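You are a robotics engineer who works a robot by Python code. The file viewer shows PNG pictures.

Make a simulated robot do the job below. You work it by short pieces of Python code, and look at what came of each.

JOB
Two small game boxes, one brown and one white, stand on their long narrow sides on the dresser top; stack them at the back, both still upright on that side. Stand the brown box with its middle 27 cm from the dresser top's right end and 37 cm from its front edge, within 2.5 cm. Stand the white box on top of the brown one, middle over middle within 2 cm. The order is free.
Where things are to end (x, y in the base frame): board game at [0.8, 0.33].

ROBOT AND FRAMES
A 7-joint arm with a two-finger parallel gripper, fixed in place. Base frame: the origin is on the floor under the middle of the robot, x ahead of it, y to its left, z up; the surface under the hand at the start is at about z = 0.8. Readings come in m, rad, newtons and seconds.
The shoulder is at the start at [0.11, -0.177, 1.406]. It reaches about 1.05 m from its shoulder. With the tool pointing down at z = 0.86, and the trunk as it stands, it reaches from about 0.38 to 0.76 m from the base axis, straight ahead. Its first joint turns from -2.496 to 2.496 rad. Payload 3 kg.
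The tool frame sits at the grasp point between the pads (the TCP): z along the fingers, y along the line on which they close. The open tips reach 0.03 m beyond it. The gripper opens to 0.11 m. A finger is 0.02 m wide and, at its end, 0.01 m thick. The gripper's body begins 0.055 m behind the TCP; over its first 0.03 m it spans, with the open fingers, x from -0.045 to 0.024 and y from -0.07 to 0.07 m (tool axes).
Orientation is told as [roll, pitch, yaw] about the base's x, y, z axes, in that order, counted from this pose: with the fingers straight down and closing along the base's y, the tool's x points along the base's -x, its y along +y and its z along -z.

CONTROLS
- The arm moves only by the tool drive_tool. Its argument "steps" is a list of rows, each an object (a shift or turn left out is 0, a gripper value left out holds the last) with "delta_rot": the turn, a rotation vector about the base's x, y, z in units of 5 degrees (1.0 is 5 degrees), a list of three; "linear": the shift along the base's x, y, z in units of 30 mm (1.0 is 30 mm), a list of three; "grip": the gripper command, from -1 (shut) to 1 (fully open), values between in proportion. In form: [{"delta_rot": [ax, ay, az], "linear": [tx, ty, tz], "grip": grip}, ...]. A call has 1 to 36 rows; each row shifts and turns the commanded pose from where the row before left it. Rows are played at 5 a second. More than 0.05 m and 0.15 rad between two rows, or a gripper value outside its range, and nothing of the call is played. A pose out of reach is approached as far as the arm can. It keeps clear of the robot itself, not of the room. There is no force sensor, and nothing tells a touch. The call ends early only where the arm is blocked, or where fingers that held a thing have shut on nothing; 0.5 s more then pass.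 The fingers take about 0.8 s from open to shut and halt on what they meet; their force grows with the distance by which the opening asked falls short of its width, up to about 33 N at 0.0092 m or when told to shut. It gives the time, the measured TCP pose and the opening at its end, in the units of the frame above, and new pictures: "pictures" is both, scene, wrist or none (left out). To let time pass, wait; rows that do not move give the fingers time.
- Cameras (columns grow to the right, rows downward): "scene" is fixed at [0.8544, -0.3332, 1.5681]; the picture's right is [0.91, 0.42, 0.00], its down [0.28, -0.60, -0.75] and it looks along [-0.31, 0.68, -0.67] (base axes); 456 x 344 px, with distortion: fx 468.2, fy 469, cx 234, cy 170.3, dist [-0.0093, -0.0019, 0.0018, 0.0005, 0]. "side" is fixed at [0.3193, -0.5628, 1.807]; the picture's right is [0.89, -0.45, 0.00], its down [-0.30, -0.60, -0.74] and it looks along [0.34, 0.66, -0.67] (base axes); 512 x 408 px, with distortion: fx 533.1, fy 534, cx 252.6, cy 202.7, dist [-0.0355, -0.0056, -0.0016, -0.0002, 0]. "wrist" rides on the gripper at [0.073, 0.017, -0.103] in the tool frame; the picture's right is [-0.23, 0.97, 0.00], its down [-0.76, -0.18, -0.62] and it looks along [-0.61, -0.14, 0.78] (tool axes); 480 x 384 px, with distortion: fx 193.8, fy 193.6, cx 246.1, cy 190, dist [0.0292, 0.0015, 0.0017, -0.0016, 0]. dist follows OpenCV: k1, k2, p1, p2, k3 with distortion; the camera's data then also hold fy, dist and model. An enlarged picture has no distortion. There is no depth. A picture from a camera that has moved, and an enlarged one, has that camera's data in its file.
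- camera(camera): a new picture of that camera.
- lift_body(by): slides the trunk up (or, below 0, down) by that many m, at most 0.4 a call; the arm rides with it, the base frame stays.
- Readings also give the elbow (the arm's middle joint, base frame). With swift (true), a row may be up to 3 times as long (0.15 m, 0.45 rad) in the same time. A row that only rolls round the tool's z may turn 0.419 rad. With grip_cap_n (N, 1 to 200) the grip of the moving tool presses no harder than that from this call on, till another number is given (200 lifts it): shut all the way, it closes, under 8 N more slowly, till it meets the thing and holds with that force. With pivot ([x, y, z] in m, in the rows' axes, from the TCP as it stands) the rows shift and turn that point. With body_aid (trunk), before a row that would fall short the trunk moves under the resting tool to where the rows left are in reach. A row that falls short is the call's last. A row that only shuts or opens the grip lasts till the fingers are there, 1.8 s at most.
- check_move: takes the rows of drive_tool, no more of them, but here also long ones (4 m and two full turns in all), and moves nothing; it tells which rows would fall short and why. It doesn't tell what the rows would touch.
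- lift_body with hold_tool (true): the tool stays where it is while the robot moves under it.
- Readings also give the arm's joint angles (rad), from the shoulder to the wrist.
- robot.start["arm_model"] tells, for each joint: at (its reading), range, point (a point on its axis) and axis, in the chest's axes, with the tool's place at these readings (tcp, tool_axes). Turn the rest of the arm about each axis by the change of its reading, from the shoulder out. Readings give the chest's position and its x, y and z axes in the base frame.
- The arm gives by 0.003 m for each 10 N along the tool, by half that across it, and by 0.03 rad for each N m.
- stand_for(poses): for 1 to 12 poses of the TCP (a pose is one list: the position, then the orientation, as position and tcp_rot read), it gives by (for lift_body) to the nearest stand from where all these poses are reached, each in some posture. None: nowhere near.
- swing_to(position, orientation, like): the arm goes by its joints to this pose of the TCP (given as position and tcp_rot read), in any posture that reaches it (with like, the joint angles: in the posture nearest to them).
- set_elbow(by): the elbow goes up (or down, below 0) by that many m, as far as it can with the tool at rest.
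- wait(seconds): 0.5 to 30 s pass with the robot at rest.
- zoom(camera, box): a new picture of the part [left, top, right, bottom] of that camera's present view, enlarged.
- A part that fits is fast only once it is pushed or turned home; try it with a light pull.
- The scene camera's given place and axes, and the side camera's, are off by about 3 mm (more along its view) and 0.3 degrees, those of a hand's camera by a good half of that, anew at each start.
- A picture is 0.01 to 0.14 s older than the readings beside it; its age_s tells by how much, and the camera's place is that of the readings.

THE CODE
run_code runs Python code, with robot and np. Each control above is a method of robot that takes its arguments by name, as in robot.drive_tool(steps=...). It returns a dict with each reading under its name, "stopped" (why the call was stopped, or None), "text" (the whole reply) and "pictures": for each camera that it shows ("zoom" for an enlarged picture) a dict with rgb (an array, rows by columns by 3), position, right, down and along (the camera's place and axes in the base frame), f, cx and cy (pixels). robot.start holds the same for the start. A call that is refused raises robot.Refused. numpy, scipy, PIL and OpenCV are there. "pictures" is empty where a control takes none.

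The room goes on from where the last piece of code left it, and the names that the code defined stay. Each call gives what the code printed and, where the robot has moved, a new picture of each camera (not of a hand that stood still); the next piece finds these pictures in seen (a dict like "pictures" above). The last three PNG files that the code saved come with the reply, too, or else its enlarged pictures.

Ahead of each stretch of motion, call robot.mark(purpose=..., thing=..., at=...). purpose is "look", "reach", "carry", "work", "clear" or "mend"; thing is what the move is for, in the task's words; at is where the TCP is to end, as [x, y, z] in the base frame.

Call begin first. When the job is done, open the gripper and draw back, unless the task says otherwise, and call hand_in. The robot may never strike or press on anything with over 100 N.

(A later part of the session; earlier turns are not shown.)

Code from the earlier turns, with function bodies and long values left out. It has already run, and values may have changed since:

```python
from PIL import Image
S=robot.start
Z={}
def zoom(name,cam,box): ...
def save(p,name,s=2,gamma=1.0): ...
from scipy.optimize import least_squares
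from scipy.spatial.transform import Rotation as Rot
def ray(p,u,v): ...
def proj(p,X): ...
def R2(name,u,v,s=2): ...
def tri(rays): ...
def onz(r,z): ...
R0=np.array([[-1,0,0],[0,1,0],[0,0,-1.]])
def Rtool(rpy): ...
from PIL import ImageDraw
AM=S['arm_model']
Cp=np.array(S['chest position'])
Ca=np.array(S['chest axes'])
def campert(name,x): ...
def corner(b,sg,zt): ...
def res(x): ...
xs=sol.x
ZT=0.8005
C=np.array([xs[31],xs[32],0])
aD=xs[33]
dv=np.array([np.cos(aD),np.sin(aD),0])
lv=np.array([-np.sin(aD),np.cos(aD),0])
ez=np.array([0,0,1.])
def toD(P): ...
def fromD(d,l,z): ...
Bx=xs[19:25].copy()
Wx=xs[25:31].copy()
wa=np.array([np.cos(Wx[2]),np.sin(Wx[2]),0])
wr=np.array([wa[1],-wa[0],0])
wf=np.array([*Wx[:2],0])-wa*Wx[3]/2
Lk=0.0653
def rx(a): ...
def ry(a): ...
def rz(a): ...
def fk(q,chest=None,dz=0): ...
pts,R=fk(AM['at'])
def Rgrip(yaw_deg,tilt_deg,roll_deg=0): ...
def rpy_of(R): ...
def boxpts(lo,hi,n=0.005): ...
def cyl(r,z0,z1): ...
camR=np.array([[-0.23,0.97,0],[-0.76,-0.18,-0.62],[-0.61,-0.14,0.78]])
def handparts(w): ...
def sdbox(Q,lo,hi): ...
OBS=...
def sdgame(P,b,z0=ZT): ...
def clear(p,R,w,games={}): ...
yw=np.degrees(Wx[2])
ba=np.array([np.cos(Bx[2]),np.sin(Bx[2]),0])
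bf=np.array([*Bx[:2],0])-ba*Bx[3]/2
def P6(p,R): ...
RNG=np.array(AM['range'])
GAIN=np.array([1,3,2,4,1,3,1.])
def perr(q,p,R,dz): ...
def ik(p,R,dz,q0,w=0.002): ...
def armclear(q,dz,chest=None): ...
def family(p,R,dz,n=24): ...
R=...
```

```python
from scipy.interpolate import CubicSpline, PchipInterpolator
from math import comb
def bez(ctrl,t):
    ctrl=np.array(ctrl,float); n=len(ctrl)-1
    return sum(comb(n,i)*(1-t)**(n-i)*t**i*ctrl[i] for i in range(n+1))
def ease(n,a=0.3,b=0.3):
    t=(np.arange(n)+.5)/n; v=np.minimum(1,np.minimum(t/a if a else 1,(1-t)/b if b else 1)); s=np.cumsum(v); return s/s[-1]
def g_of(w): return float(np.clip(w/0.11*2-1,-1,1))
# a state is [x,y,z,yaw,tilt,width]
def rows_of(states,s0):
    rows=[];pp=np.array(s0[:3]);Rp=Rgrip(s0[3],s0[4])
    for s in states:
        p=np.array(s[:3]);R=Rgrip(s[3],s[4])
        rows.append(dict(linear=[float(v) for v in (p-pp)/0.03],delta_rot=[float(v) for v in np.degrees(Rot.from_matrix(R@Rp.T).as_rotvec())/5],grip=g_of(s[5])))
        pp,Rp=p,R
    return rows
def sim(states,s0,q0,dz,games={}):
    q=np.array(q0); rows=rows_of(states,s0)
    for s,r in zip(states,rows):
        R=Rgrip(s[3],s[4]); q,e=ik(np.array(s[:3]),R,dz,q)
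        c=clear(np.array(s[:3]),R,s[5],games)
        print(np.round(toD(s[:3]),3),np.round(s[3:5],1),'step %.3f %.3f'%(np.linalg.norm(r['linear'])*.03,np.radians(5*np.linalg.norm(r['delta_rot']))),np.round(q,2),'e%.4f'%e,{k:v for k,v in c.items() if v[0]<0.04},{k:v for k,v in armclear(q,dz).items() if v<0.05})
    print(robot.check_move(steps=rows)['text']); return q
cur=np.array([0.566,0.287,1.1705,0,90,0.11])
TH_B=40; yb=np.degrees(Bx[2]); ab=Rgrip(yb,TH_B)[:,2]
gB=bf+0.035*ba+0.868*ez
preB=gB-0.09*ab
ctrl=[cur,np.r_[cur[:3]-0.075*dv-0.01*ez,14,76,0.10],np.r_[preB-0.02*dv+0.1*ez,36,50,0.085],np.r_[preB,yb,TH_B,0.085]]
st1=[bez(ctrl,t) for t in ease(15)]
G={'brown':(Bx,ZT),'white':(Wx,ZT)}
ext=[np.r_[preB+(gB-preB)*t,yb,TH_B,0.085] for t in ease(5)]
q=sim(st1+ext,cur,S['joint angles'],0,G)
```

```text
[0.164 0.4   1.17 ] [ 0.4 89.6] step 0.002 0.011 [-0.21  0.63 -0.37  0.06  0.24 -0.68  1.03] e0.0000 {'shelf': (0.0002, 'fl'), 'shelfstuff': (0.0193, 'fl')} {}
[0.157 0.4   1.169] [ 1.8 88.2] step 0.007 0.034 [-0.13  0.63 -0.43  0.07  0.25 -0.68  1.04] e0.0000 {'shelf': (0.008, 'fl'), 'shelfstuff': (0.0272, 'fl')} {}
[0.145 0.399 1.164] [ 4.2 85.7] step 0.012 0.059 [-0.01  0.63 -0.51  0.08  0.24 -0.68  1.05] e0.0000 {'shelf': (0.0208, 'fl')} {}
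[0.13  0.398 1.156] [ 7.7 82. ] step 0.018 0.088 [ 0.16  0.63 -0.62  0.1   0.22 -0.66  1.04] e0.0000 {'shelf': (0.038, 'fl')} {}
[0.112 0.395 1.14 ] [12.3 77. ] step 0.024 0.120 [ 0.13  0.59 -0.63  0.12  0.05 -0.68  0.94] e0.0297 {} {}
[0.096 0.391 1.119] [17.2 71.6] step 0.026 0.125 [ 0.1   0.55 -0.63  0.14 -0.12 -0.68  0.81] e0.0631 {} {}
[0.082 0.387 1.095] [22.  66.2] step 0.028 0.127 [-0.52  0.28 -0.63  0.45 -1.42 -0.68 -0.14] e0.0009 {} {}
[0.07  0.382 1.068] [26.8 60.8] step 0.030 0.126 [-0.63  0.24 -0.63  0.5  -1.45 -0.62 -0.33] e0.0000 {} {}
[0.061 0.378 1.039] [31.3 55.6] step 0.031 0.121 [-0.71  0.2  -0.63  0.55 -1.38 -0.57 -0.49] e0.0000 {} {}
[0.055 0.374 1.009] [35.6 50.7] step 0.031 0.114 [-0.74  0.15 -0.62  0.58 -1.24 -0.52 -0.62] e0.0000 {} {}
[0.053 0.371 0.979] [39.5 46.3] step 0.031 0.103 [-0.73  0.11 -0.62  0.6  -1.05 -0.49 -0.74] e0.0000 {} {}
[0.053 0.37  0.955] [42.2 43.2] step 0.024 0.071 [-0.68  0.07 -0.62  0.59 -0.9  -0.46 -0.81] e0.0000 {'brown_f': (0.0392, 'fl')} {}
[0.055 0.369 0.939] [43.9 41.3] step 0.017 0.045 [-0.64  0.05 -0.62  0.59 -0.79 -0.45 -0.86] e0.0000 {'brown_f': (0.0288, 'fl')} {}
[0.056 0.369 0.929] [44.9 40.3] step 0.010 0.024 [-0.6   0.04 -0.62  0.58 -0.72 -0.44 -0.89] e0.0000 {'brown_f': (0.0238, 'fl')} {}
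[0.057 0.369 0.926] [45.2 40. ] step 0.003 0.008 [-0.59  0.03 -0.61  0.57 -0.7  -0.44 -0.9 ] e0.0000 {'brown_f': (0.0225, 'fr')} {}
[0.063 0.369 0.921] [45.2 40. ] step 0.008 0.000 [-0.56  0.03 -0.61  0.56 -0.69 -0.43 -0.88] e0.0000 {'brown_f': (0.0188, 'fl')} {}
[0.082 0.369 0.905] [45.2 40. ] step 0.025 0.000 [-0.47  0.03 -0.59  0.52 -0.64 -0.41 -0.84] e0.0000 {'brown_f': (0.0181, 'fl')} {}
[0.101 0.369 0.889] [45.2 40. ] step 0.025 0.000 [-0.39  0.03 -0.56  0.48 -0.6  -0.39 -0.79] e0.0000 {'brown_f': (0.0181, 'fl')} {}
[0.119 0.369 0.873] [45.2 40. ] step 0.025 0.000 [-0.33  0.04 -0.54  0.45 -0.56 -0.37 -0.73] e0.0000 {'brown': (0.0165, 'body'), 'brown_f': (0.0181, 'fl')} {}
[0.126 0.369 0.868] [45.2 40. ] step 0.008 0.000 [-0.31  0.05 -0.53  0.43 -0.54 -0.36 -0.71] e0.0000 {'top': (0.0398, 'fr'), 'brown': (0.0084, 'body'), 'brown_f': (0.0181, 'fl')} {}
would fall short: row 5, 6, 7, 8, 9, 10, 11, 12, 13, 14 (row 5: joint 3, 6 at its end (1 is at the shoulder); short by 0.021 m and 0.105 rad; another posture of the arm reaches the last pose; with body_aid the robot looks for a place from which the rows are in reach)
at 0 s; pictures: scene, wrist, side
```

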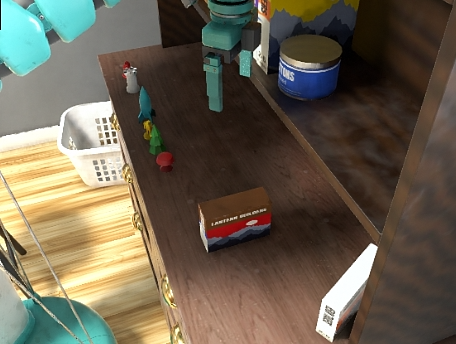

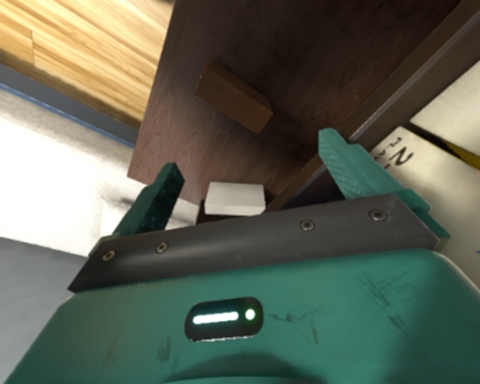

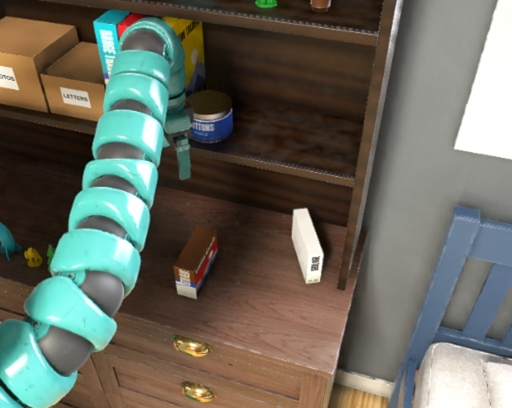

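```python
q0=np.array(AM['at'])
TH_B=45; ab=Rgrip(yb,TH_B)[:,2]
gB=bf+0.035*ba+0.870*ez; preB=gB-0.095*ab
qe,e=ik(preB,Rgrip(yb,TH_B),0,np.array([-0.6,0.1,-0.36,0.5,-0.4,-0.5,-0.4])); print(qe,e)
for t in np.linspace(0,1,9):
    pts,R=fk(q0+(qe-q0)*t); print(np.round(toD(pts[-1]),3),np.round(np.degrees(rpy_of(R)),1))
def D6(d,l,z,yaw,tilt,w): return np.r_[fromD(d,l,z),yaw,tilt,w]
ctrl=[cur,D6(0.12,0.395,1.16,14,88,0.10),D6(0.125,0.38,1.06,28,82,0.09),D6(0.075,0.37,0.98,40,62,0.085),np.r_[preB,yb,TH_B,0.085]]
st1=[bez(ctrl,t) for t in ease(16)]
ext=[np.r_[preB+(gB-preB)*t,yb,TH_B,0.085] for t in ease(5)]
q=sim(st1+ext,cur,S['joint angles'],0,G)
```

```text
[-0.6905  0.0619 -0.3367  0.5905 -0.4813 -0.5547 -0.5254] 1.2112927370543819e-05
[0.165 0.401 1.17 ] [ 0.   0.1 -0. ]
[0.196 0.446 1.147] [ 8.7 -3.9 13.3]
[0.215 0.483 1.126] [ 16.1 -10.3  23. ]
[0.224 0.504 1.105] [ 21.4 -18.   29. ]
[0.221 0.509 1.08 ] [ 24.3 -26.   32.2]
[0.205 0.496 1.049] [ 24.3 -33.4  33.8]
[0.174 0.466 1.012] [ 20.7 -39.5  35.4]
[0.126 0.423 0.973] [ 12.6 -43.7  38.9]
[0.059 0.369 0.937] [  0.  -45.   45.2]
[0.164 0.4   1.17 ] [ 0.5 89.9] step 0.002 0.009 [-0.22  0.63 -0.36  0.06  0.24 -0.68  1.03] e0.0000 {'shelf': (-0.0002, 'fl'), 'shelfstuff': (0.0188, 'fl')} {}
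[0.16  0.399 1.168] [ 2.1 89.7] step 0.005 0.028 [-0.17  0.63 -0.39  0.06  0.25 -0.68  1.02] e0.0000 {'shelf': (0.006, 'fl'), 'shelfstuff': (0.025, 'fl')} {}
[0.153 0.398 1.163] [ 4.7 89.1] step 0.009 0.046 [-0.1   0.63 -0.44  0.07  0.26 -0.68  0.99] e0.0000 {'shelf': (0.0155, 'fl'), 'shelfstuff': (0.0341, 'body')} {}
[0.144 0.396 1.154] [ 8.3 88.2] step 0.013 0.065 [-0.01  0.63 -0.5   0.08  0.26 -0.67  0.96] e0.0000 {'shelf': (0.0272, 'fl')} {}
[0.135 0.393 1.137] [12.9 86.4] step 0.019 0.086 [ 0.1   0.62 -0.57  0.09  0.23 -0.66  0.91] e0.0000 {} {}
[0.126 0.389 1.115] [17.7 83.9] step 0.024 0.095 [ 0.16  0.56 -0.63  0.13  0.02 -0.68  0.8 ] e0.0042 {} {}
[0.118 0.386 1.09 ] [22.4 80.7] step 0.026 0.099 [ 0.13  0.51 -0.63  0.14 -0.14 -0.68  0.67] e0.0243 {} {}
[0.11  0.382 1.064] [26.8 76.7] step 0.028 0.104 [ 0.06  0.43 -0.63  0.18 -0.44 -0.68  0.46] e0.0440 {} {}
[0.101 0.378 1.038] [31. 72.] step 0.028 0.109 [-0.34  0.26 -0.63  0.4  -1.2  -0.68 -0.18] e0.0002 {} {}
[0.091 0.375 1.012] [34.9 66.8] step 0.028 0.114 [-0.43  0.21 -0.63  0.45 -1.25 -0.63 -0.36] e0.0000 {} {}
[0.081 0.373 0.988] [38.4 61. ] step 0.026 0.118 [-0.51  0.17 -0.63  0.49 -1.21 -0.58 -0.52] e0.0000 {} {}
[0.072 0.371 0.967] [41.2 55.3] step 0.023 0.111 [-0.56  0.13 -0.63  0.53 -1.12 -0.53 -0.65] e0.0000 {} {}
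[0.065 0.37  0.953] [43.2 50.8] step 0.016 0.086 [-0.59  0.1  -0.63  0.55 -1.02 -0.5  -0.75] e0.0000 {'brown_f': (0.033, 'fl')} {}
[0.061 0.369 0.944] [44.3 47.5] step 0.010 0.060 [-0.6   0.08 -0.63  0.57 -0.93 -0.48 -0.81] e0.0000 {'brown_f': (0.029, 'fl')} {}
[0.059 0.369 0.939] [45.  45.6] step 0.005 0.035 [-0.6   0.07 -0.63  0.57 -0.87 -0.47 -0.85] e0.0000 {'brown_f': (0.0273, 'fl')} {}
[0.059 0.369 0.937] [45.2 45. ] step 0.002 0.012 [-0.6   0.06 -0.63  0.57 -0.86 -0.47 -0.86] e0.0000 {'brown_f': (0.0268, 'fl')} {}
[0.065 0.369 0.931] [45.2 45. ] step 0.009 0.000 [-0.57  0.06 -0.62  0.56 -0.83 -0.46 -0.84] e0.0000 {'brown_f': (0.0213, 'fr')} {}
[0.083 0.369 0.913] [45.2 45. ] step 0.026 0.000 [-0.48  0.06 -0.6   0.52 -0.77 -0.44 -0.79] e0.0000 {'brown_f': (0.0181, 'fl')} {}
[0.101 0.369 0.894] [45.2 45. ] step 0.026 0.000 [-0.4   0.06 -0.57  0.48 -0.71 -0.42 -0.73] e0.0000 {'brown_f': (0.0181, 'fl')} {}
[0.12  0.369 0.876] [45.2 45. ] step 0.026 0.000 [-0.33  0.06 -0.54  0.44 -0.66 -0.4  -0.67] e0.0000 {'brown': (0.0184, 'body'), 'brown_f': (0.0181, 'fl')} {}
[0.126 0.369 0.87 ] [45.2 45. ] step 0.009 0.000 [-0.31  0.06 -0.53  0.43 -0.64 -0.4  -0.64] e0.0000 {'brown': (0.0098, 'body'), 'brown_f': (0.0181, 'fl')} {}
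would fall short: row 6, 7, 8, 9, 10, 11, 12, 13, 14, 15 (row 6: joint 3, 6 at its end (1 is at the shoulder); short by 0.003 m and 0.017 rad; another posture of the arm reaches the last pose; with body_aid the robot looks for a place from which the rows are in reach)
at 0 s; pictures: scene, wrist, side
```

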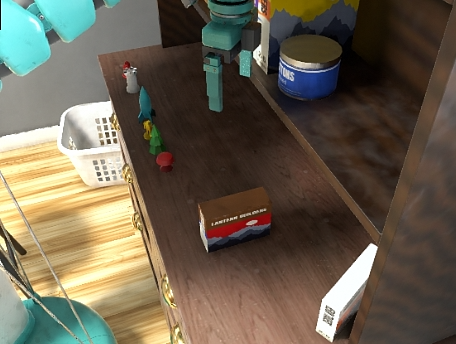

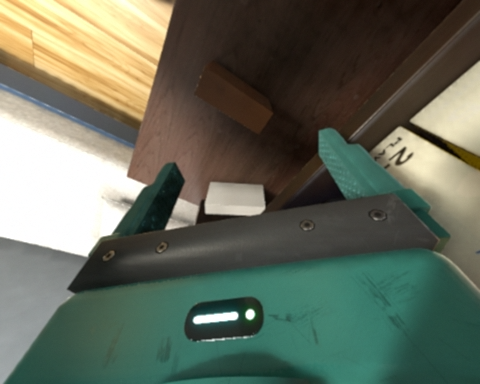

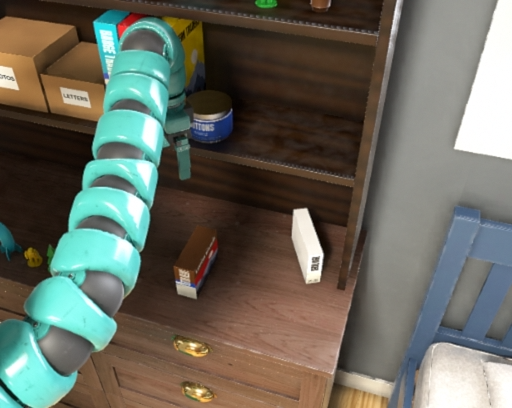

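```python
import itertools,time
def jac(q,dz):
    pts,R=fk(q,dz=dz); J=np.zeros((6,7))
    for i in range(7):
        qq=q.copy(); qq[i]+=1e-5; p2,R2_=fk(qq,dz=dz); M=R2_@R.T
        J[:,i]=np.r_[p2[-1]-pts[-1],0.3*np.array([M[2,1]-M[1,2],M[0,2]-M[2,0],M[1,0]-M[0,1]])/2]/1e-5
    return J
def quick(states,q0,dz):
    q=np.array(q0);Q=[q];E=[]
    for s in states:
        q,e=ik(np.array(s[:3]),Rgrip(s[3],s[4]),dz,q);Q.append(q);E.append(e)
        if e>0.002: break
    return np.array(Q),max(E)
t0=time.time()
for th,d1,t1,t2,t3 in [(45,.135,90,88,65),(45,.135,85,70,50),(45,.135,75,55,45),(50,.135,90,88,65),(50,.14,85,70,55),(50,.14,90,90,75),(50,.14,90,90,90),(45,.14,60,45,45)]:
    pre=gB+0.075*ez-0.015*ba
    ctrl=[cur,D6(d1,0.395,1.16,20,t1,0.10),D6(0.155,0.38,1.07,40,t2,0.09),D6(0.145,0.37,0.99,45,t3,0.085),np.r_[pre,yb,th,0.085]]
    st=[bez(ctrl,t) for t in ease(15)]
    Q,e=quick(st,q0,0)
    cs=[clear(s[:3],Rgrip(s[3],s[4]),s[5])['shelf'][0] for s in st]
    print(th,d1,t1,t2,t3,'e %.4f'%e,len(Q),np.round(Q[-1],2),np.round(np.abs(np.diff(Q,axis=0)*GAIN).max(),2),min(cs[4:]),robot.check_move(steps=rows_of(st,cur))['text'][:150])
print(time.time()-t0)
```

```text
45 0.135 90 88 65 e 0.0088 9 [ 0.03  0.39 -0.63  0.22 -0.56 -0.68  0.21] 0.46 0.0342 would fall short: row 8, 9, 10, 11, 12, 13, 14 (row 8: joint 3, 6 at its end (1 is at the shoulder); short by 0.018 m and 0.07 rad; another posture of
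45 0.135 85 70 50 e 0.0109 7 [ 0.08  0.49 -0.63  0.17 -0.28 -0.68  0.55] 0.44 0.0327 would fall short: row 6, 7, 8, 9, 10, 11, 12, 13, 14 (row 6: joint 3, 6 at its end (1 is at the shoulder); short by 0.011 m and 0.07 rad; another post
45 0.135 75 55 45 e 0.0145 6 [ 0.07  0.51 -0.63  0.17 -0.27 -0.68  0.69] 0.42 0.0302 would fall short: row 5, 6, 7, 8, 9, 10, 11, 12, 13, 14, 15 (row 5: joint 3, 6 at its end (1 is at the shoulder); short by 0.01 m and 0.087 rad; anoth
50 0.135 90 88 65 e 0.0082 9 [ 0.04  0.39 -0.63  0.21 -0.53 -0.68  0.22] 0.48 0.0343 would fall short: row 8, 9, 10, 11, 12, 13, 14 (row 8: joint 3, 6 at its end (1 is at the shoulder); short by 0.019 m and 0.07 rad; another posture of
50 0.14 85 70 55 e 0.0075 7 [ 0.09  0.49 -0.63  0.17 -0.27 -0.68  0.56] 0.43 0.0306 would fall short: row 6, 7, 8, 9, 10, 11, 12, 13, 14 (row 6: joint 3, 6 at its end (1 is at the shoulder); short by 0.009 m and 0.052 rad; another pos
50 0.14 90 90 75 e 0.0016 16 [-0.4   0.11 -0.63  0.48 -0.93 -0.48 -0.68] 0.49 0.0319 would fall short: row 9, 10, 11 (row 9: joint 3, 6 at its end (1 is at the shoulder); short by 0.021 m and 0.087 rad; another posture of the arm reach
50 0.14 90 90 90 e 0.0002 16 [-0.4   0.11 -0.63  0.48 -0.93 -0.48 -0.68] 0.5 0.0279 every row is in reach
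45 0.14 60 45 45 e 0.0075 5 [ 0.07  0.55 -0.63  0.16 -0.21 -0.68  0.85] 0.36 0.0247 would fall short: row 5, 6, 7, 8, 9, 10, 11, 12, 13, 14, 15 (row 5: joint 3, 6 at its end (1 is at the shoulder); short by 0.022 m and 0.209 rad; anot
5.582887887954712
at 0 s; pictures: scene, wrist, side
```

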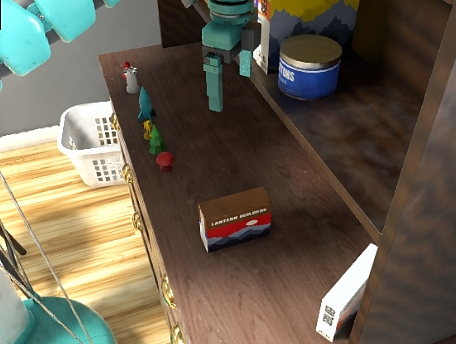

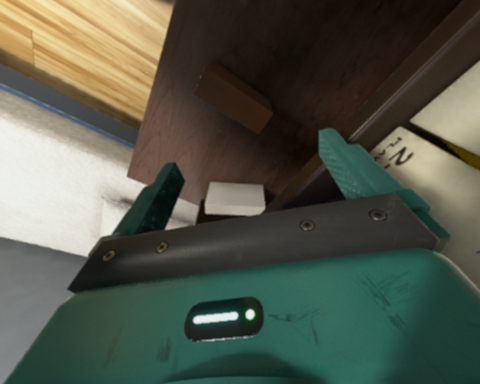

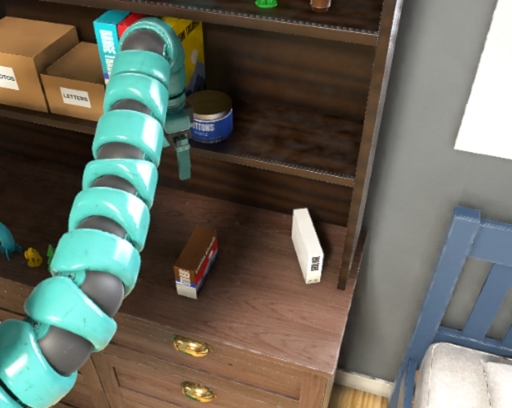

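```python
def timed(fn,v=0.03,w=6.0,a=3,b=3):
    T=np.linspace(0,1,400); X=np.array([fn(t) for t in T]); dX=np.diff(X,axis=0)
    m=np.sqrt((np.linalg.norm(dX[:,:3],axis=1)/v)**2+(np.linalg.norm(dX[:,3:5],axis=1)/w)**2); s=np.r_[0,np.cumsum(m)]
    n=int(np.ceil(s[-1]+(a+b)/2)); e=ease(n,min(.5,a/n),min(.5,b/n))
    return [fn(np.interp(x*s[-1],s,T)) for x in e]
def path(ctrl,**k): return timed(lambda t:bez(ctrl,t),**k)
TH_B=50
gB=bf+0.037*ba+0.872*ez
preB=gB+0.062*ez+0.0*ba
ctrl=[cur,D6(0.125,0.395,1.165,22,90,0.10),D6(0.155,0.38,1.07,42,90,0.09),D6(0.15,0.37,0.975,45,93,0.085),np.r_[preB,yb,58,0.085]]
st1=path(ctrl,v=0.032,w=7)
ext=path([st1[-1],np.r_[gB+0.03*ez,yb,TH_B,0.085],np.r_[gB,yb,TH_B,0.085]],v=0.02,a=2,b=2)
off=Bx[3]/2-0.037
car=path([np.r_[gB,yb,TH_B,0.049],np.r_[gB+0.035*ez,yb,TH_B,0.049],D6(0.2,0.267,0.895,45,TH_B,0.049),D6(0.359-off,0.267,0.882,45,TH_B,0.049)])
q=sim(st1+ext+car,cur,S['joint angles'],0,G)
```

```text
[0.164 0.4   1.17 ] [ 1. 90.] step 0.002 0.018 [-0.22  0.63 -0.36  0.06  0.24 -0.68  1.02] e0.0000 {'shelf': (0.0003, 'fl'), 'shelfstuff': (0.0193, 'fl')} {}
[0.159 0.399 1.168] [ 4.1 90. ] step 0.005 0.053 [-0.18  0.63 -0.39  0.06  0.26 -0.68  0.98] e0.0000 {'shelf': (0.0081, 'fl'), 'shelfstuff': (0.0265, 'body')} {}
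[0.153 0.397 1.163] [ 9.2 90. ] step 0.009 0.089 [-0.12  0.63 -0.42  0.07  0.27 -0.68  0.91] e0.0000 {'shelf': (0.0194, 'fl'), 'shelfstuff': (0.0354, 'body')} {}
[0.148 0.395 1.151] [15.1 90. ] step 0.013 0.104 [-0.07  0.62 -0.46  0.07  0.27 -0.68  0.82] e0.0000 {'shelf': (0.0303, 'fl')} {}
[0.145 0.392 1.136] [20.7 90. ] step 0.016 0.097 [-0.03  0.62 -0.48  0.07  0.25 -0.67  0.72] e0.0000 {'shelf': (0.0387, 'fl')} {}
[0.145 0.389 1.118] [25.8 89.9] step 0.019 0.089 [ 0.    0.61 -0.5   0.07  0.22 -0.66  0.63] e0.0000 {} {}
[0.145 0.386 1.097] [30.4 89.6] step 0.021 0.080 [ 0.03  0.59 -0.52  0.07  0.19 -0.64  0.55] e0.0000 {'shelf': (0.0341, 'motor')} {}
[0.145 0.383 1.074] [34.4 89. ] step 0.023 0.071 [ 0.06  0.58 -0.55  0.06  0.15 -0.62  0.47] e0.0000 {'shelf': (0.0291, 'motor')} {}
[0.145 0.379 1.049] [37.8 87.8] step 0.025 0.064 [ 0.1   0.56 -0.57  0.06  0.1  -0.6   0.41] e0.0000 {'shelf': (0.0312, 'motor')} {'shelf': 0.045}
[0.145 0.377 1.024] [40.6 85.7] step 0.025 0.060 [ 0.17  0.55 -0.61  0.05  0.04 -0.57  0.36] e0.0000 {'shelf': (0.0366, 'motor')} {'shelf': 0.042}
[0.144 0.374 1.   ] [42.6 82.5] step 0.024 0.066 [ 0.1   0.38 -0.63  0.17 -0.5  -0.65  0.13] e0.0002 {} {}
[0.141 0.372 0.978] [43.9 78.2] step 0.022 0.079 [-0.    0.29 -0.63  0.25 -0.78 -0.64 -0.09] e0.0001 {} {}
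[0.138 0.371 0.961] [44.6 73. ] step 0.018 0.092 [-0.09  0.24 -0.63  0.3  -0.93 -0.61 -0.25] e0.0000 {'brown_f': (0.0347, 'fr')} {}
[0.134 0.37  0.948] [45.  67.2] step 0.014 0.101 [-0.17  0.19 -0.63  0.35 -1.   -0.57 -0.37] e0.0000 {'brown_f': (0.0245, 'fr')} {}
[0.13  0.369 0.939] [45.1 62.2] step 0.009 0.089 [-0.22  0.16 -0.63  0.38 -1.   -0.54 -0.46] e0.0000 {'brown_f': (0.02, 'fr')} {}
[0.128 0.369 0.935] [45.2 59. ] step 0.005 0.054 [-0.25  0.14 -0.63  0.4  -0.99 -0.52 -0.51] e0.0000 {'brown_f': (0.0187, 'fr')} {}
[0.128 0.369 0.934] [45.2 58. ] step 0.001 0.018 [-0.26  0.14 -0.63  0.41 -0.98 -0.51 -0.53] e0.0000 {'brown_f': (0.0185, 'fr')} {}
[0.128 0.369 0.931] [45.2 57.2] step 0.003 0.014 [-0.27  0.13 -0.63  0.41 -0.97 -0.5  -0.54] e0.0000 {'brown_f': (0.0181, 'fl')} {}
[0.128 0.369 0.92 ] [45.2 54.9] step 0.010 0.040 [-0.27  0.12 -0.62  0.42 -0.94 -0.48 -0.56] e0.0000 {'brown_f': (0.0181, 'fl')} {}
[0.128 0.369 0.905] [45.2 52.4] step 0.015 0.044 [-0.27  0.1  -0.61  0.42 -0.88 -0.45 -0.59] e0.0000 {'brown': (0.0384, 'body'), 'brown_f': (0.0181, 'fl')} {}
[0.128 0.369 0.889] [45.2 50.6] step 0.016 0.030 [-0.26  0.09 -0.6   0.41 -0.83 -0.43 -0.61] e0.0000 {'brown': (0.0239, 'body'), 'brown_f': (0.0181, 'fl')} {}
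[0.128 0.369 0.876] [45.2 50. ] step 0.013 0.010 [-0.25  0.08 -0.59  0.41 -0.8  -0.42 -0.61] e0.0000 {'brown': (0.0139, 'body'), 'brown_f': (0.0181, 'fl')} {}
[0.128 0.369 0.872] [45.2 50. ] step 0.004 0.001 [-0.25  0.08 -0.58  0.41 -0.79 -0.41 -0.61] e0.0000 {'brown': (0.0106, 'body'), 'brown_f': (0.0181, 'fl')} {}
[0.128 0.369 0.876] [45.2 50. ] step 0.004 0.000 [-0.25  0.08 -0.59  0.41 -0.79 -0.42 -0.61] e0.0000 {'brown': (0.0136, 'body'), 'brown_f': (-0.0005, 'fl')} {}
[0.134 0.362 0.886] [45.1 50. ] step 0.013 0.000 [-0.23  0.09 -0.59  0.41 -0.8  -0.42 -0.61] e0.0000 {'brown': (0.0173, 'body'), 'brown_f': (-0.0076, 'fl')} {}
[0.148 0.346 0.892] [45.1 50. ] step 0.022 0.000 [-0.18  0.11 -0.57  0.39 -0.76 -0.43 -0.58] e0.0000 {'brown': (0.0201, 'body'), 'brown_f': (-0.0234, 'fl')} {}
[0.168 0.328 0.895] [45.1 50. ] step 0.027 0.000 [-0.11  0.13 -0.55  0.36 -0.7  -0.43 -0.53] e0.0000 {'brown': (0.0225, 'body'), 'brown_f': (-0.0222, 'fl')} {}
[0.189 0.311 0.895] [45.1 50. ] step 0.027 0.000 [-0.06  0.16 -0.51  0.32 -0.62 -0.42 -0.46] e0.0000 {'brown': (0.0225, 'body'), 'brown_f': (-0.0059, 'fl')} {}
[0.212 0.297 0.894] [45. 50.] step 0.027 0.000 [-0.03  0.2  -0.47  0.28 -0.52 -0.41 -0.38] e0.0000 {'brown': (0.0164, 'cam'), 'brown_f': (0.0083, 'fl')} {}
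[0.236 0.286 0.891] [45. 50.] step 0.027 0.000 [-0.04  0.25 -0.42  0.24 -0.41 -0.39 -0.29] e0.0000 {'brown': (0.0197, 'body'), 'brown_f': (0.02, 'fl')} {}
[0.261 0.277 0.889] [45. 50.] step 0.027 0.000 [-0.1   0.3  -0.35  0.19 -0.28 -0.36 -0.22] e0.0000 {'brown': (0.0214, 'body'), 'brown_f': (0.0299, 'fl')} {}
[0.287 0.27  0.886] [45. 50.] step 0.027 0.000 [-0.21  0.35 -0.26  0.13 -0.14 -0.32 -0.17] e0.0000 {'brown': (0.0244, 'body')} {}
[0.309 0.268 0.884] [45. 50.] step 0.022 0.000 [-0.36  0.4  -0.15  0.07  0.02 -0.27 -0.19] e0.0001 {'brown': (0.0341, 'cam')} {}
[0.322 0.267 0.882] [45. 50.] step 0.013 0.000 [-0.59  0.45 -0.   -0.01  0.21 -0.21 -0.32] e0.0020 {'brown': (0.0343, 'cam')} {'shelf': 0.044}
[0.327 0.267 0.882] [45. 50.] step 0.004 0.000 [-0.6   0.45  0.   -0.01  0.22 -0.21 -0.33] e0.0060 {'brown': (0.0342, 'cam')} {'shelf': 0.043}
would fall short: row 34, 35 (row 34: the arm can't take that pose from this posture; short by 0.003 m and 0.0 rad; the last pose is in reach with the trunk moved by -0.05 m; with body_aid the robot looks for a place from which the rows are in reach)
at 0 s; pictures: scene, wrist, side
```

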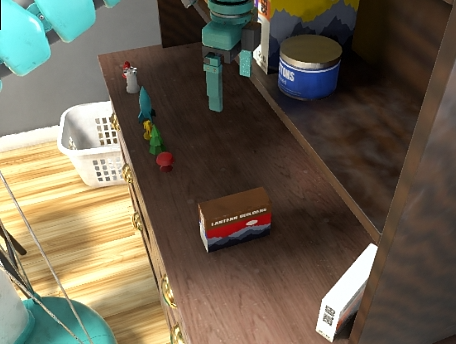

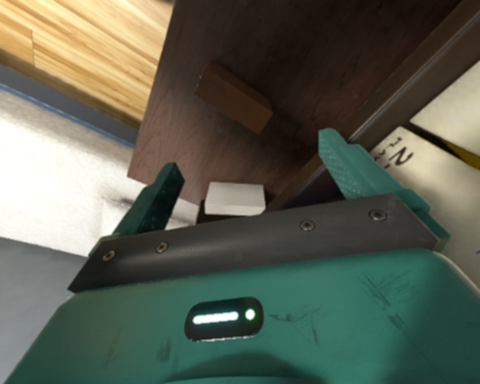

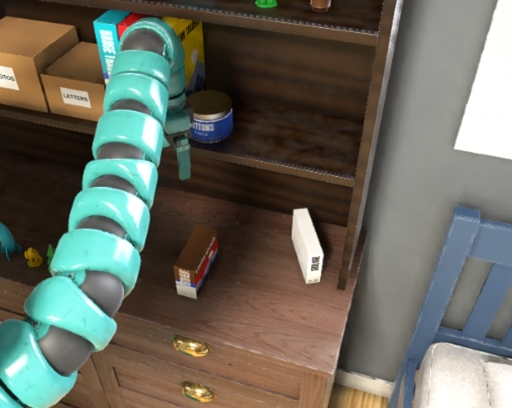

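```python
TH_B=40
gB=bf+0.035*ba+0.870*ez; off=Bx[3]/2-0.035
wp=np.array([cur,D6(.148,.395,1.151,15,90,.10),D6(.144,.386,1.097,31,89.5,.09),D6(.145,.377,1.024,42,85.5,.085),D6(.141,.371,.975,45,76,.085),D6(.132,.3693,.935,yb,58,.085),D6(.126,.3693,.90,yb,45,.085),np.r_[gB,yb,TH_B,.085]])
def spline(wp,v=0.03,w=6.0):
    d=np.diff(wp,axis=0); s=np.r_[0,np.cumsum(np.sqrt((np.linalg.norm(d[:,:3],axis=1)/v)**2+(np.linalg.norm(d[:,3:5],axis=1)/w)**2))]
    return PchipInterpolator(s/s[-1],wp)
st1=timed(spline(wp),v=0.027,w=6.5,a=2,b=3)
car=path([np.r_[gB,yb,TH_B,0.049],np.r_[gB+0.035*ez,yb,TH_B,0.049],D6(0.2,0.267,0.895,45,TH_B,0.049),D6(0.359-off,0.267,0.868,45,TH_B,0.049)])
q=sim(st1,cur,S['joint angles'],0,G)
Q,e=quick(car,q,0); print(np.round(Q,2),e)
print(len(st1+car),robot.check_move(steps=rows_of(st1+car,cur))['text'])
```

```text
[0.164 0.4   1.17 ] [ 1.5 90. ] step 0.003 0.026 [-0.22  0.63 -0.37  0.06  0.24 -0.68  1.01] e0.0000 {'shelf': (0.0014, 'fl'), 'shelfstuff': (0.0204, 'fl')} {}
[0.157 0.399 1.165] [ 5.9 90. ] step 0.008 0.078 [-0.16  0.63 -0.4   0.06  0.26 -0.68  0.95] e0.0000 {'shelf': (0.0124, 'fl'), 'shelfstuff': (0.0295, 'body')} {}
[0.15  0.396 1.157] [11.8 90. ] step 0.011 0.102 [-0.09  0.63 -0.44  0.07  0.27 -0.68  0.87] e0.0000 {'shelf': (0.0253, 'fl'), 'shelfstuff': (0.0395, 'body')} {}
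[0.147 0.394 1.145] [17.6 90. ] step 0.012 0.100 [-0.05  0.62 -0.47  0.07  0.26 -0.67  0.77] e0.0000 {'shelf': (0.0348, 'fl')} {}
[0.145 0.391 1.13 ] [22.8 89.9] step 0.016 0.091 [-0.02  0.61 -0.49  0.07  0.24 -0.66  0.68] e0.0000 {} {}
[0.144 0.388 1.112] [27.6 89.7] step 0.018 0.083 [ 0.01  0.6  -0.51  0.07  0.21 -0.65  0.6 ] e0.0000 {} {}
[0.144 0.385 1.093] [31.9 89.4] step 0.020 0.076 [ 0.04  0.59 -0.53  0.07  0.18 -0.64  0.52] e0.0000 {'shelf': (0.033, 'motor')} {}
[0.144 0.383 1.072] [35.8 88.7] step 0.021 0.069 [ 0.08  0.58 -0.56  0.06  0.14 -0.62  0.45] e0.0000 {'shelf': (0.0306, 'motor')} {}
[0.145 0.38  1.049] [39.1 87.5] step 0.022 0.063 [ 0.11  0.56 -0.58  0.06  0.09 -0.6   0.39] e0.0000 {'shelf': (0.0323, 'motor')} {'shelf': 0.046}
[0.145 0.377 1.026] [41.8 85.7] step 0.023 0.056 [ 0.17  0.55 -0.61  0.05  0.04 -0.57  0.34] e0.0000 {'shelf': (0.0369, 'motor')} {'shelf': 0.043}
[0.144 0.375 1.004] [43.6 82.7] step 0.023 0.060 [ 0.1   0.39 -0.63  0.17 -0.47 -0.65  0.13] e0.0002 {} {'shelf': 0.049}
[0.142 0.372 0.984] [44.7 78.5] step 0.020 0.076 [ 0.01  0.3  -0.63  0.24 -0.75 -0.65 -0.08] e0.0001 {} {}
[0.14  0.37  0.968] [45.  73.6] step 0.017 0.087 [-0.08  0.25 -0.63  0.29 -0.9  -0.62 -0.23] e0.0000 {} {}
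[0.137 0.37  0.955] [45.1 67.9] step 0.013 0.099 [-0.15  0.2  -0.63  0.34 -0.98 -0.58 -0.35] e0.0000 {'brown_f': (0.0301, 'fr')} {}
[0.134 0.369 0.944] [45.1 62.1] step 0.012 0.102 [-0.22  0.17 -0.63  0.38 -1.   -0.54 -0.45] e0.0000 {'brown_f': (0.0224, 'fr')} {}
[0.131 0.369 0.931] [45.2 56.4] step 0.013 0.099 [-0.26  0.13 -0.63  0.41 -0.97 -0.49 -0.54] e0.0000 {'brown_f': (0.0181, 'fl')} {}
[0.128 0.369 0.918] [45.2 50.8] step 0.013 0.097 [-0.29  0.1  -0.63  0.43 -0.9  -0.45 -0.62] e0.0000 {'brown_f': (0.0181, 'fr')} {}
[0.126 0.369 0.902] [45.2 45.6] step 0.016 0.091 [-0.29  0.07 -0.61  0.44 -0.79 -0.41 -0.69] e0.0000 {'brown': (0.033, 'body'), 'brown_f': (0.018, 'fr')} {}
[0.126 0.369 0.885] [45.2 42.2] step 0.017 0.060 [-0.28  0.05 -0.59  0.43 -0.69 -0.38 -0.73] e0.0000 {'brown': (0.0199, 'body'), 'brown_f': (0.0181, 'fr')} {}
[0.126 0.369 0.874] [45.2 40.5] step 0.011 0.029 [-0.26  0.04 -0.58  0.43 -0.62 -0.36 -0.75] e0.0000 {'brown': (0.0122, 'body'), 'brown_f': (0.0181, 'fl')} {}
[0.126 0.369 0.87 ] [45.2 40. ] step 0.004 0.009 [-0.26  0.04 -0.58  0.43 -0.6  -0.35 -0.76] e0.0000 {'brown': (0.0095, 'body'), 'brown_f': (0.0181, 'fl')} {}
every row is in reach
[[-0.26  0.04 -0.58  0.43 -0.6  -0.35 -0.76]
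 [-0.26  0.04 -0.58  0.43 -0.61 -0.35 -0.76]
 [-0.25  0.05 -0.58  0.43 -0.62 -0.36 -0.76]
 [-0.19  0.07 -0.57  0.41 -0.6  -0.37 -0.73]
 [-0.12  0.09 -0.55  0.38 -0.56 -0.37 -0.68]
 [-0.06  0.12 -0.52  0.34 -0.51 -0.36 -0.62]
 [-0.02  0.15 -0.48  0.3  -0.45 -0.34 -0.53]
 [-0.02  0.19 -0.43  0.26 -0.37 -0.32 -0.44]
 [-0.05  0.24 -0.37  0.21 -0.27 -0.29 -0.35]
 [-0.13  0.3  -0.3   0.16 -0.16 -0.25 -0.27]
 [-0.24  0.34 -0.22  0.11 -0.03 -0.21 -0.25]
 [-0.35  0.38 -0.15  0.06  0.08 -0.18 -0.28]
 [-0.39  0.39 -0.12  0.04  0.14 -0.16 -0.31]] 3.773821490140376e-05
33 every row is in reach
at 0 s; pictures: scene, wrist, side
```

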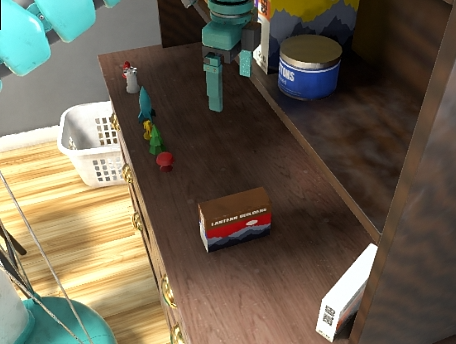

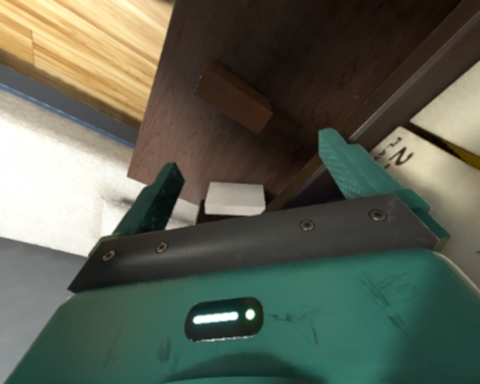

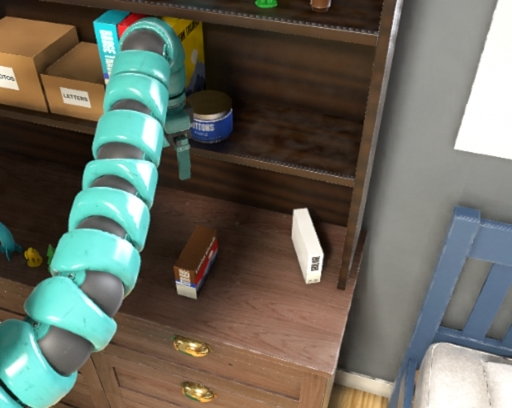

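```python
def go(states,**k):
    global cur,last
    last=robot.drive_tool(steps=rows_of(states,cur),**k); cur=np.array(states[-1]).copy()
    print(last['text']); print('wanted',cur,'D',toD(last['position']))
    print('fk',fk(last['joint angles'],chest=last['chest position'])[0][-1])
    return last
robot.mark(purpose='reach',thing='brown game box',at=[float(v) for v in gB])
r=go(st1)
```

```text
t: 5.8
position: [0.5598, 0.234, 0.8708]
tcp_rot: [0.001, -0.869, 0.786]
gripper_width: 0.0842
joint angles: [0.19, 0.483, -0.642, -0.293, 0.579, 0.195, -0.389]
elbow: [0.4009, 0.022, 1.2201]
joints allow a turn about the tool's z of: [0.0, 0.0]
trunk travel left (down, up): [-0.832, 0.058]
chest position: [0.0018, -0.0008, 1.44]
chest axes: [[1.0, 0.0, -0.0017], [0.0, 1.0, 0.0004], [0.0017, -0.0004, 1.0]]
wanted [ 0.5593  0.2366  0.87   45.1575 40.      0.085 ] D [0.1243 0.367  0.8708]
fk [0.5567 0.2367 0.8701]
at 6 s; pictures: scene, wrist, side
```

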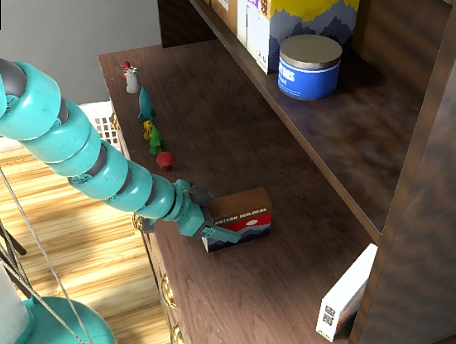

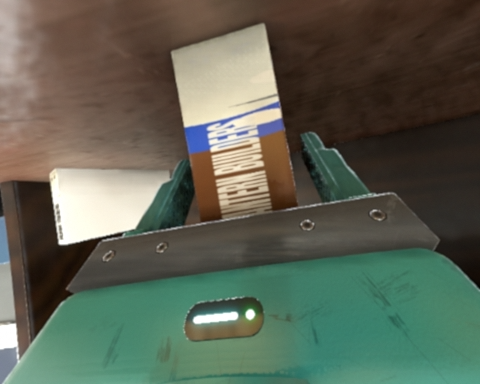

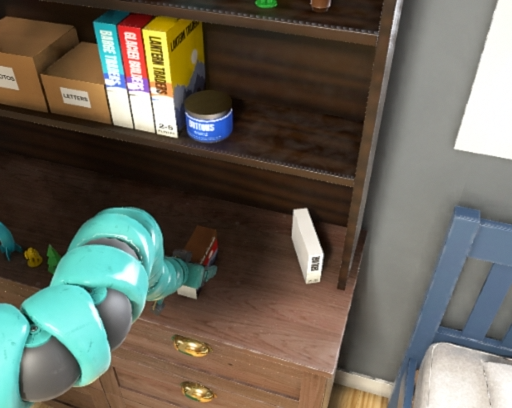

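```python
def overlay(p,name,boxes,s=2,gamma=0.7,lines=[]):
    a=((p['rgb']/255.)**gamma*255).astype(np.uint8); im=Image.fromarray(a); im=im.resize((im.width*s,im.height*s),Image.BICUBIC); dr=ImageDraw.Draw(im)
    segs=list(lines)
    for b,z0 in boxes:
        cs=list(itertools.product((-1,1),(-1,1),(0,1)))
        for c1,c2 in itertools.combinations(cs,2):
            if sum(x!=y for x,y in zip(c1,c2))==1: segs.append((corner(b,c1,z0),corner(b,c2,z0)))
    for A,B_ in segs:
        P=np.linspace(A,B_,25); P=P[(P-p['position'])@p['along']>0.01]
        if len(P)>1: dr.line([tuple(u) for u in (proj(p,P)+.5)*s-.5],fill=(0,255,0),width=1)
    im.save(name+'.png')
DL=[(fromD(.4379,.038,ZT),fromD(.4379,.9,ZT)),(fromD(.2233,.0379,ZT),fromD(.2233,.0379,1.12)),(fromD(.2233,.0192,ZT),fromD(.2233,.0192,1.12)),(fromD(.221,.038,1.122),fromD(.221,.9,1.122))]
overlay(seen['wrist'],'ow',[(Bx,ZT),(Wx,ZT)],3,lines=DL)
zoom('a_wrist','wrist',[0,140,200,280]); overlay(Z['a_wrist'],'ow2',[(Wx,ZT)],2,lines=DL)
print(seen['wrist']['position'], cur[:3]+Rgrip(cur[3],cur[4])@np.array([.073,.017,-.103]))
print(robot.check_move(steps=rows_of(car,cur))['text'])
```

```text
a_wrist (384, 480, 3) {'position': array([0.4594, 0.1582, 0.8812]), 'right': array([-0.5848,  0.7923,  0.1745]), 'down': array([ 0.1377, -0.1149,  0.9838]), 'along': array([ 0.7994,  0.5993, -0.0419]), 'f': 493.8, 'cx': 596.0, 'cy': 142.0, 'age_s': 0.04}
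[0.4594 0.1582 0.8812] [0.4585 0.1594 0.8803]
would fall short: row 1, 2, 9, 10, 11, 12 (row 1: joint 3, 4 at its end (1 is at the shoulder); short by 0.004 m and 0.0 rad; the last pose is in reach with the trunk moved by -0.15 m; with body_aid the robot looks for a place from which the rows are in reach)
at 6 s; pictures: scene, wrist, side, ow.png, ow2.png
```

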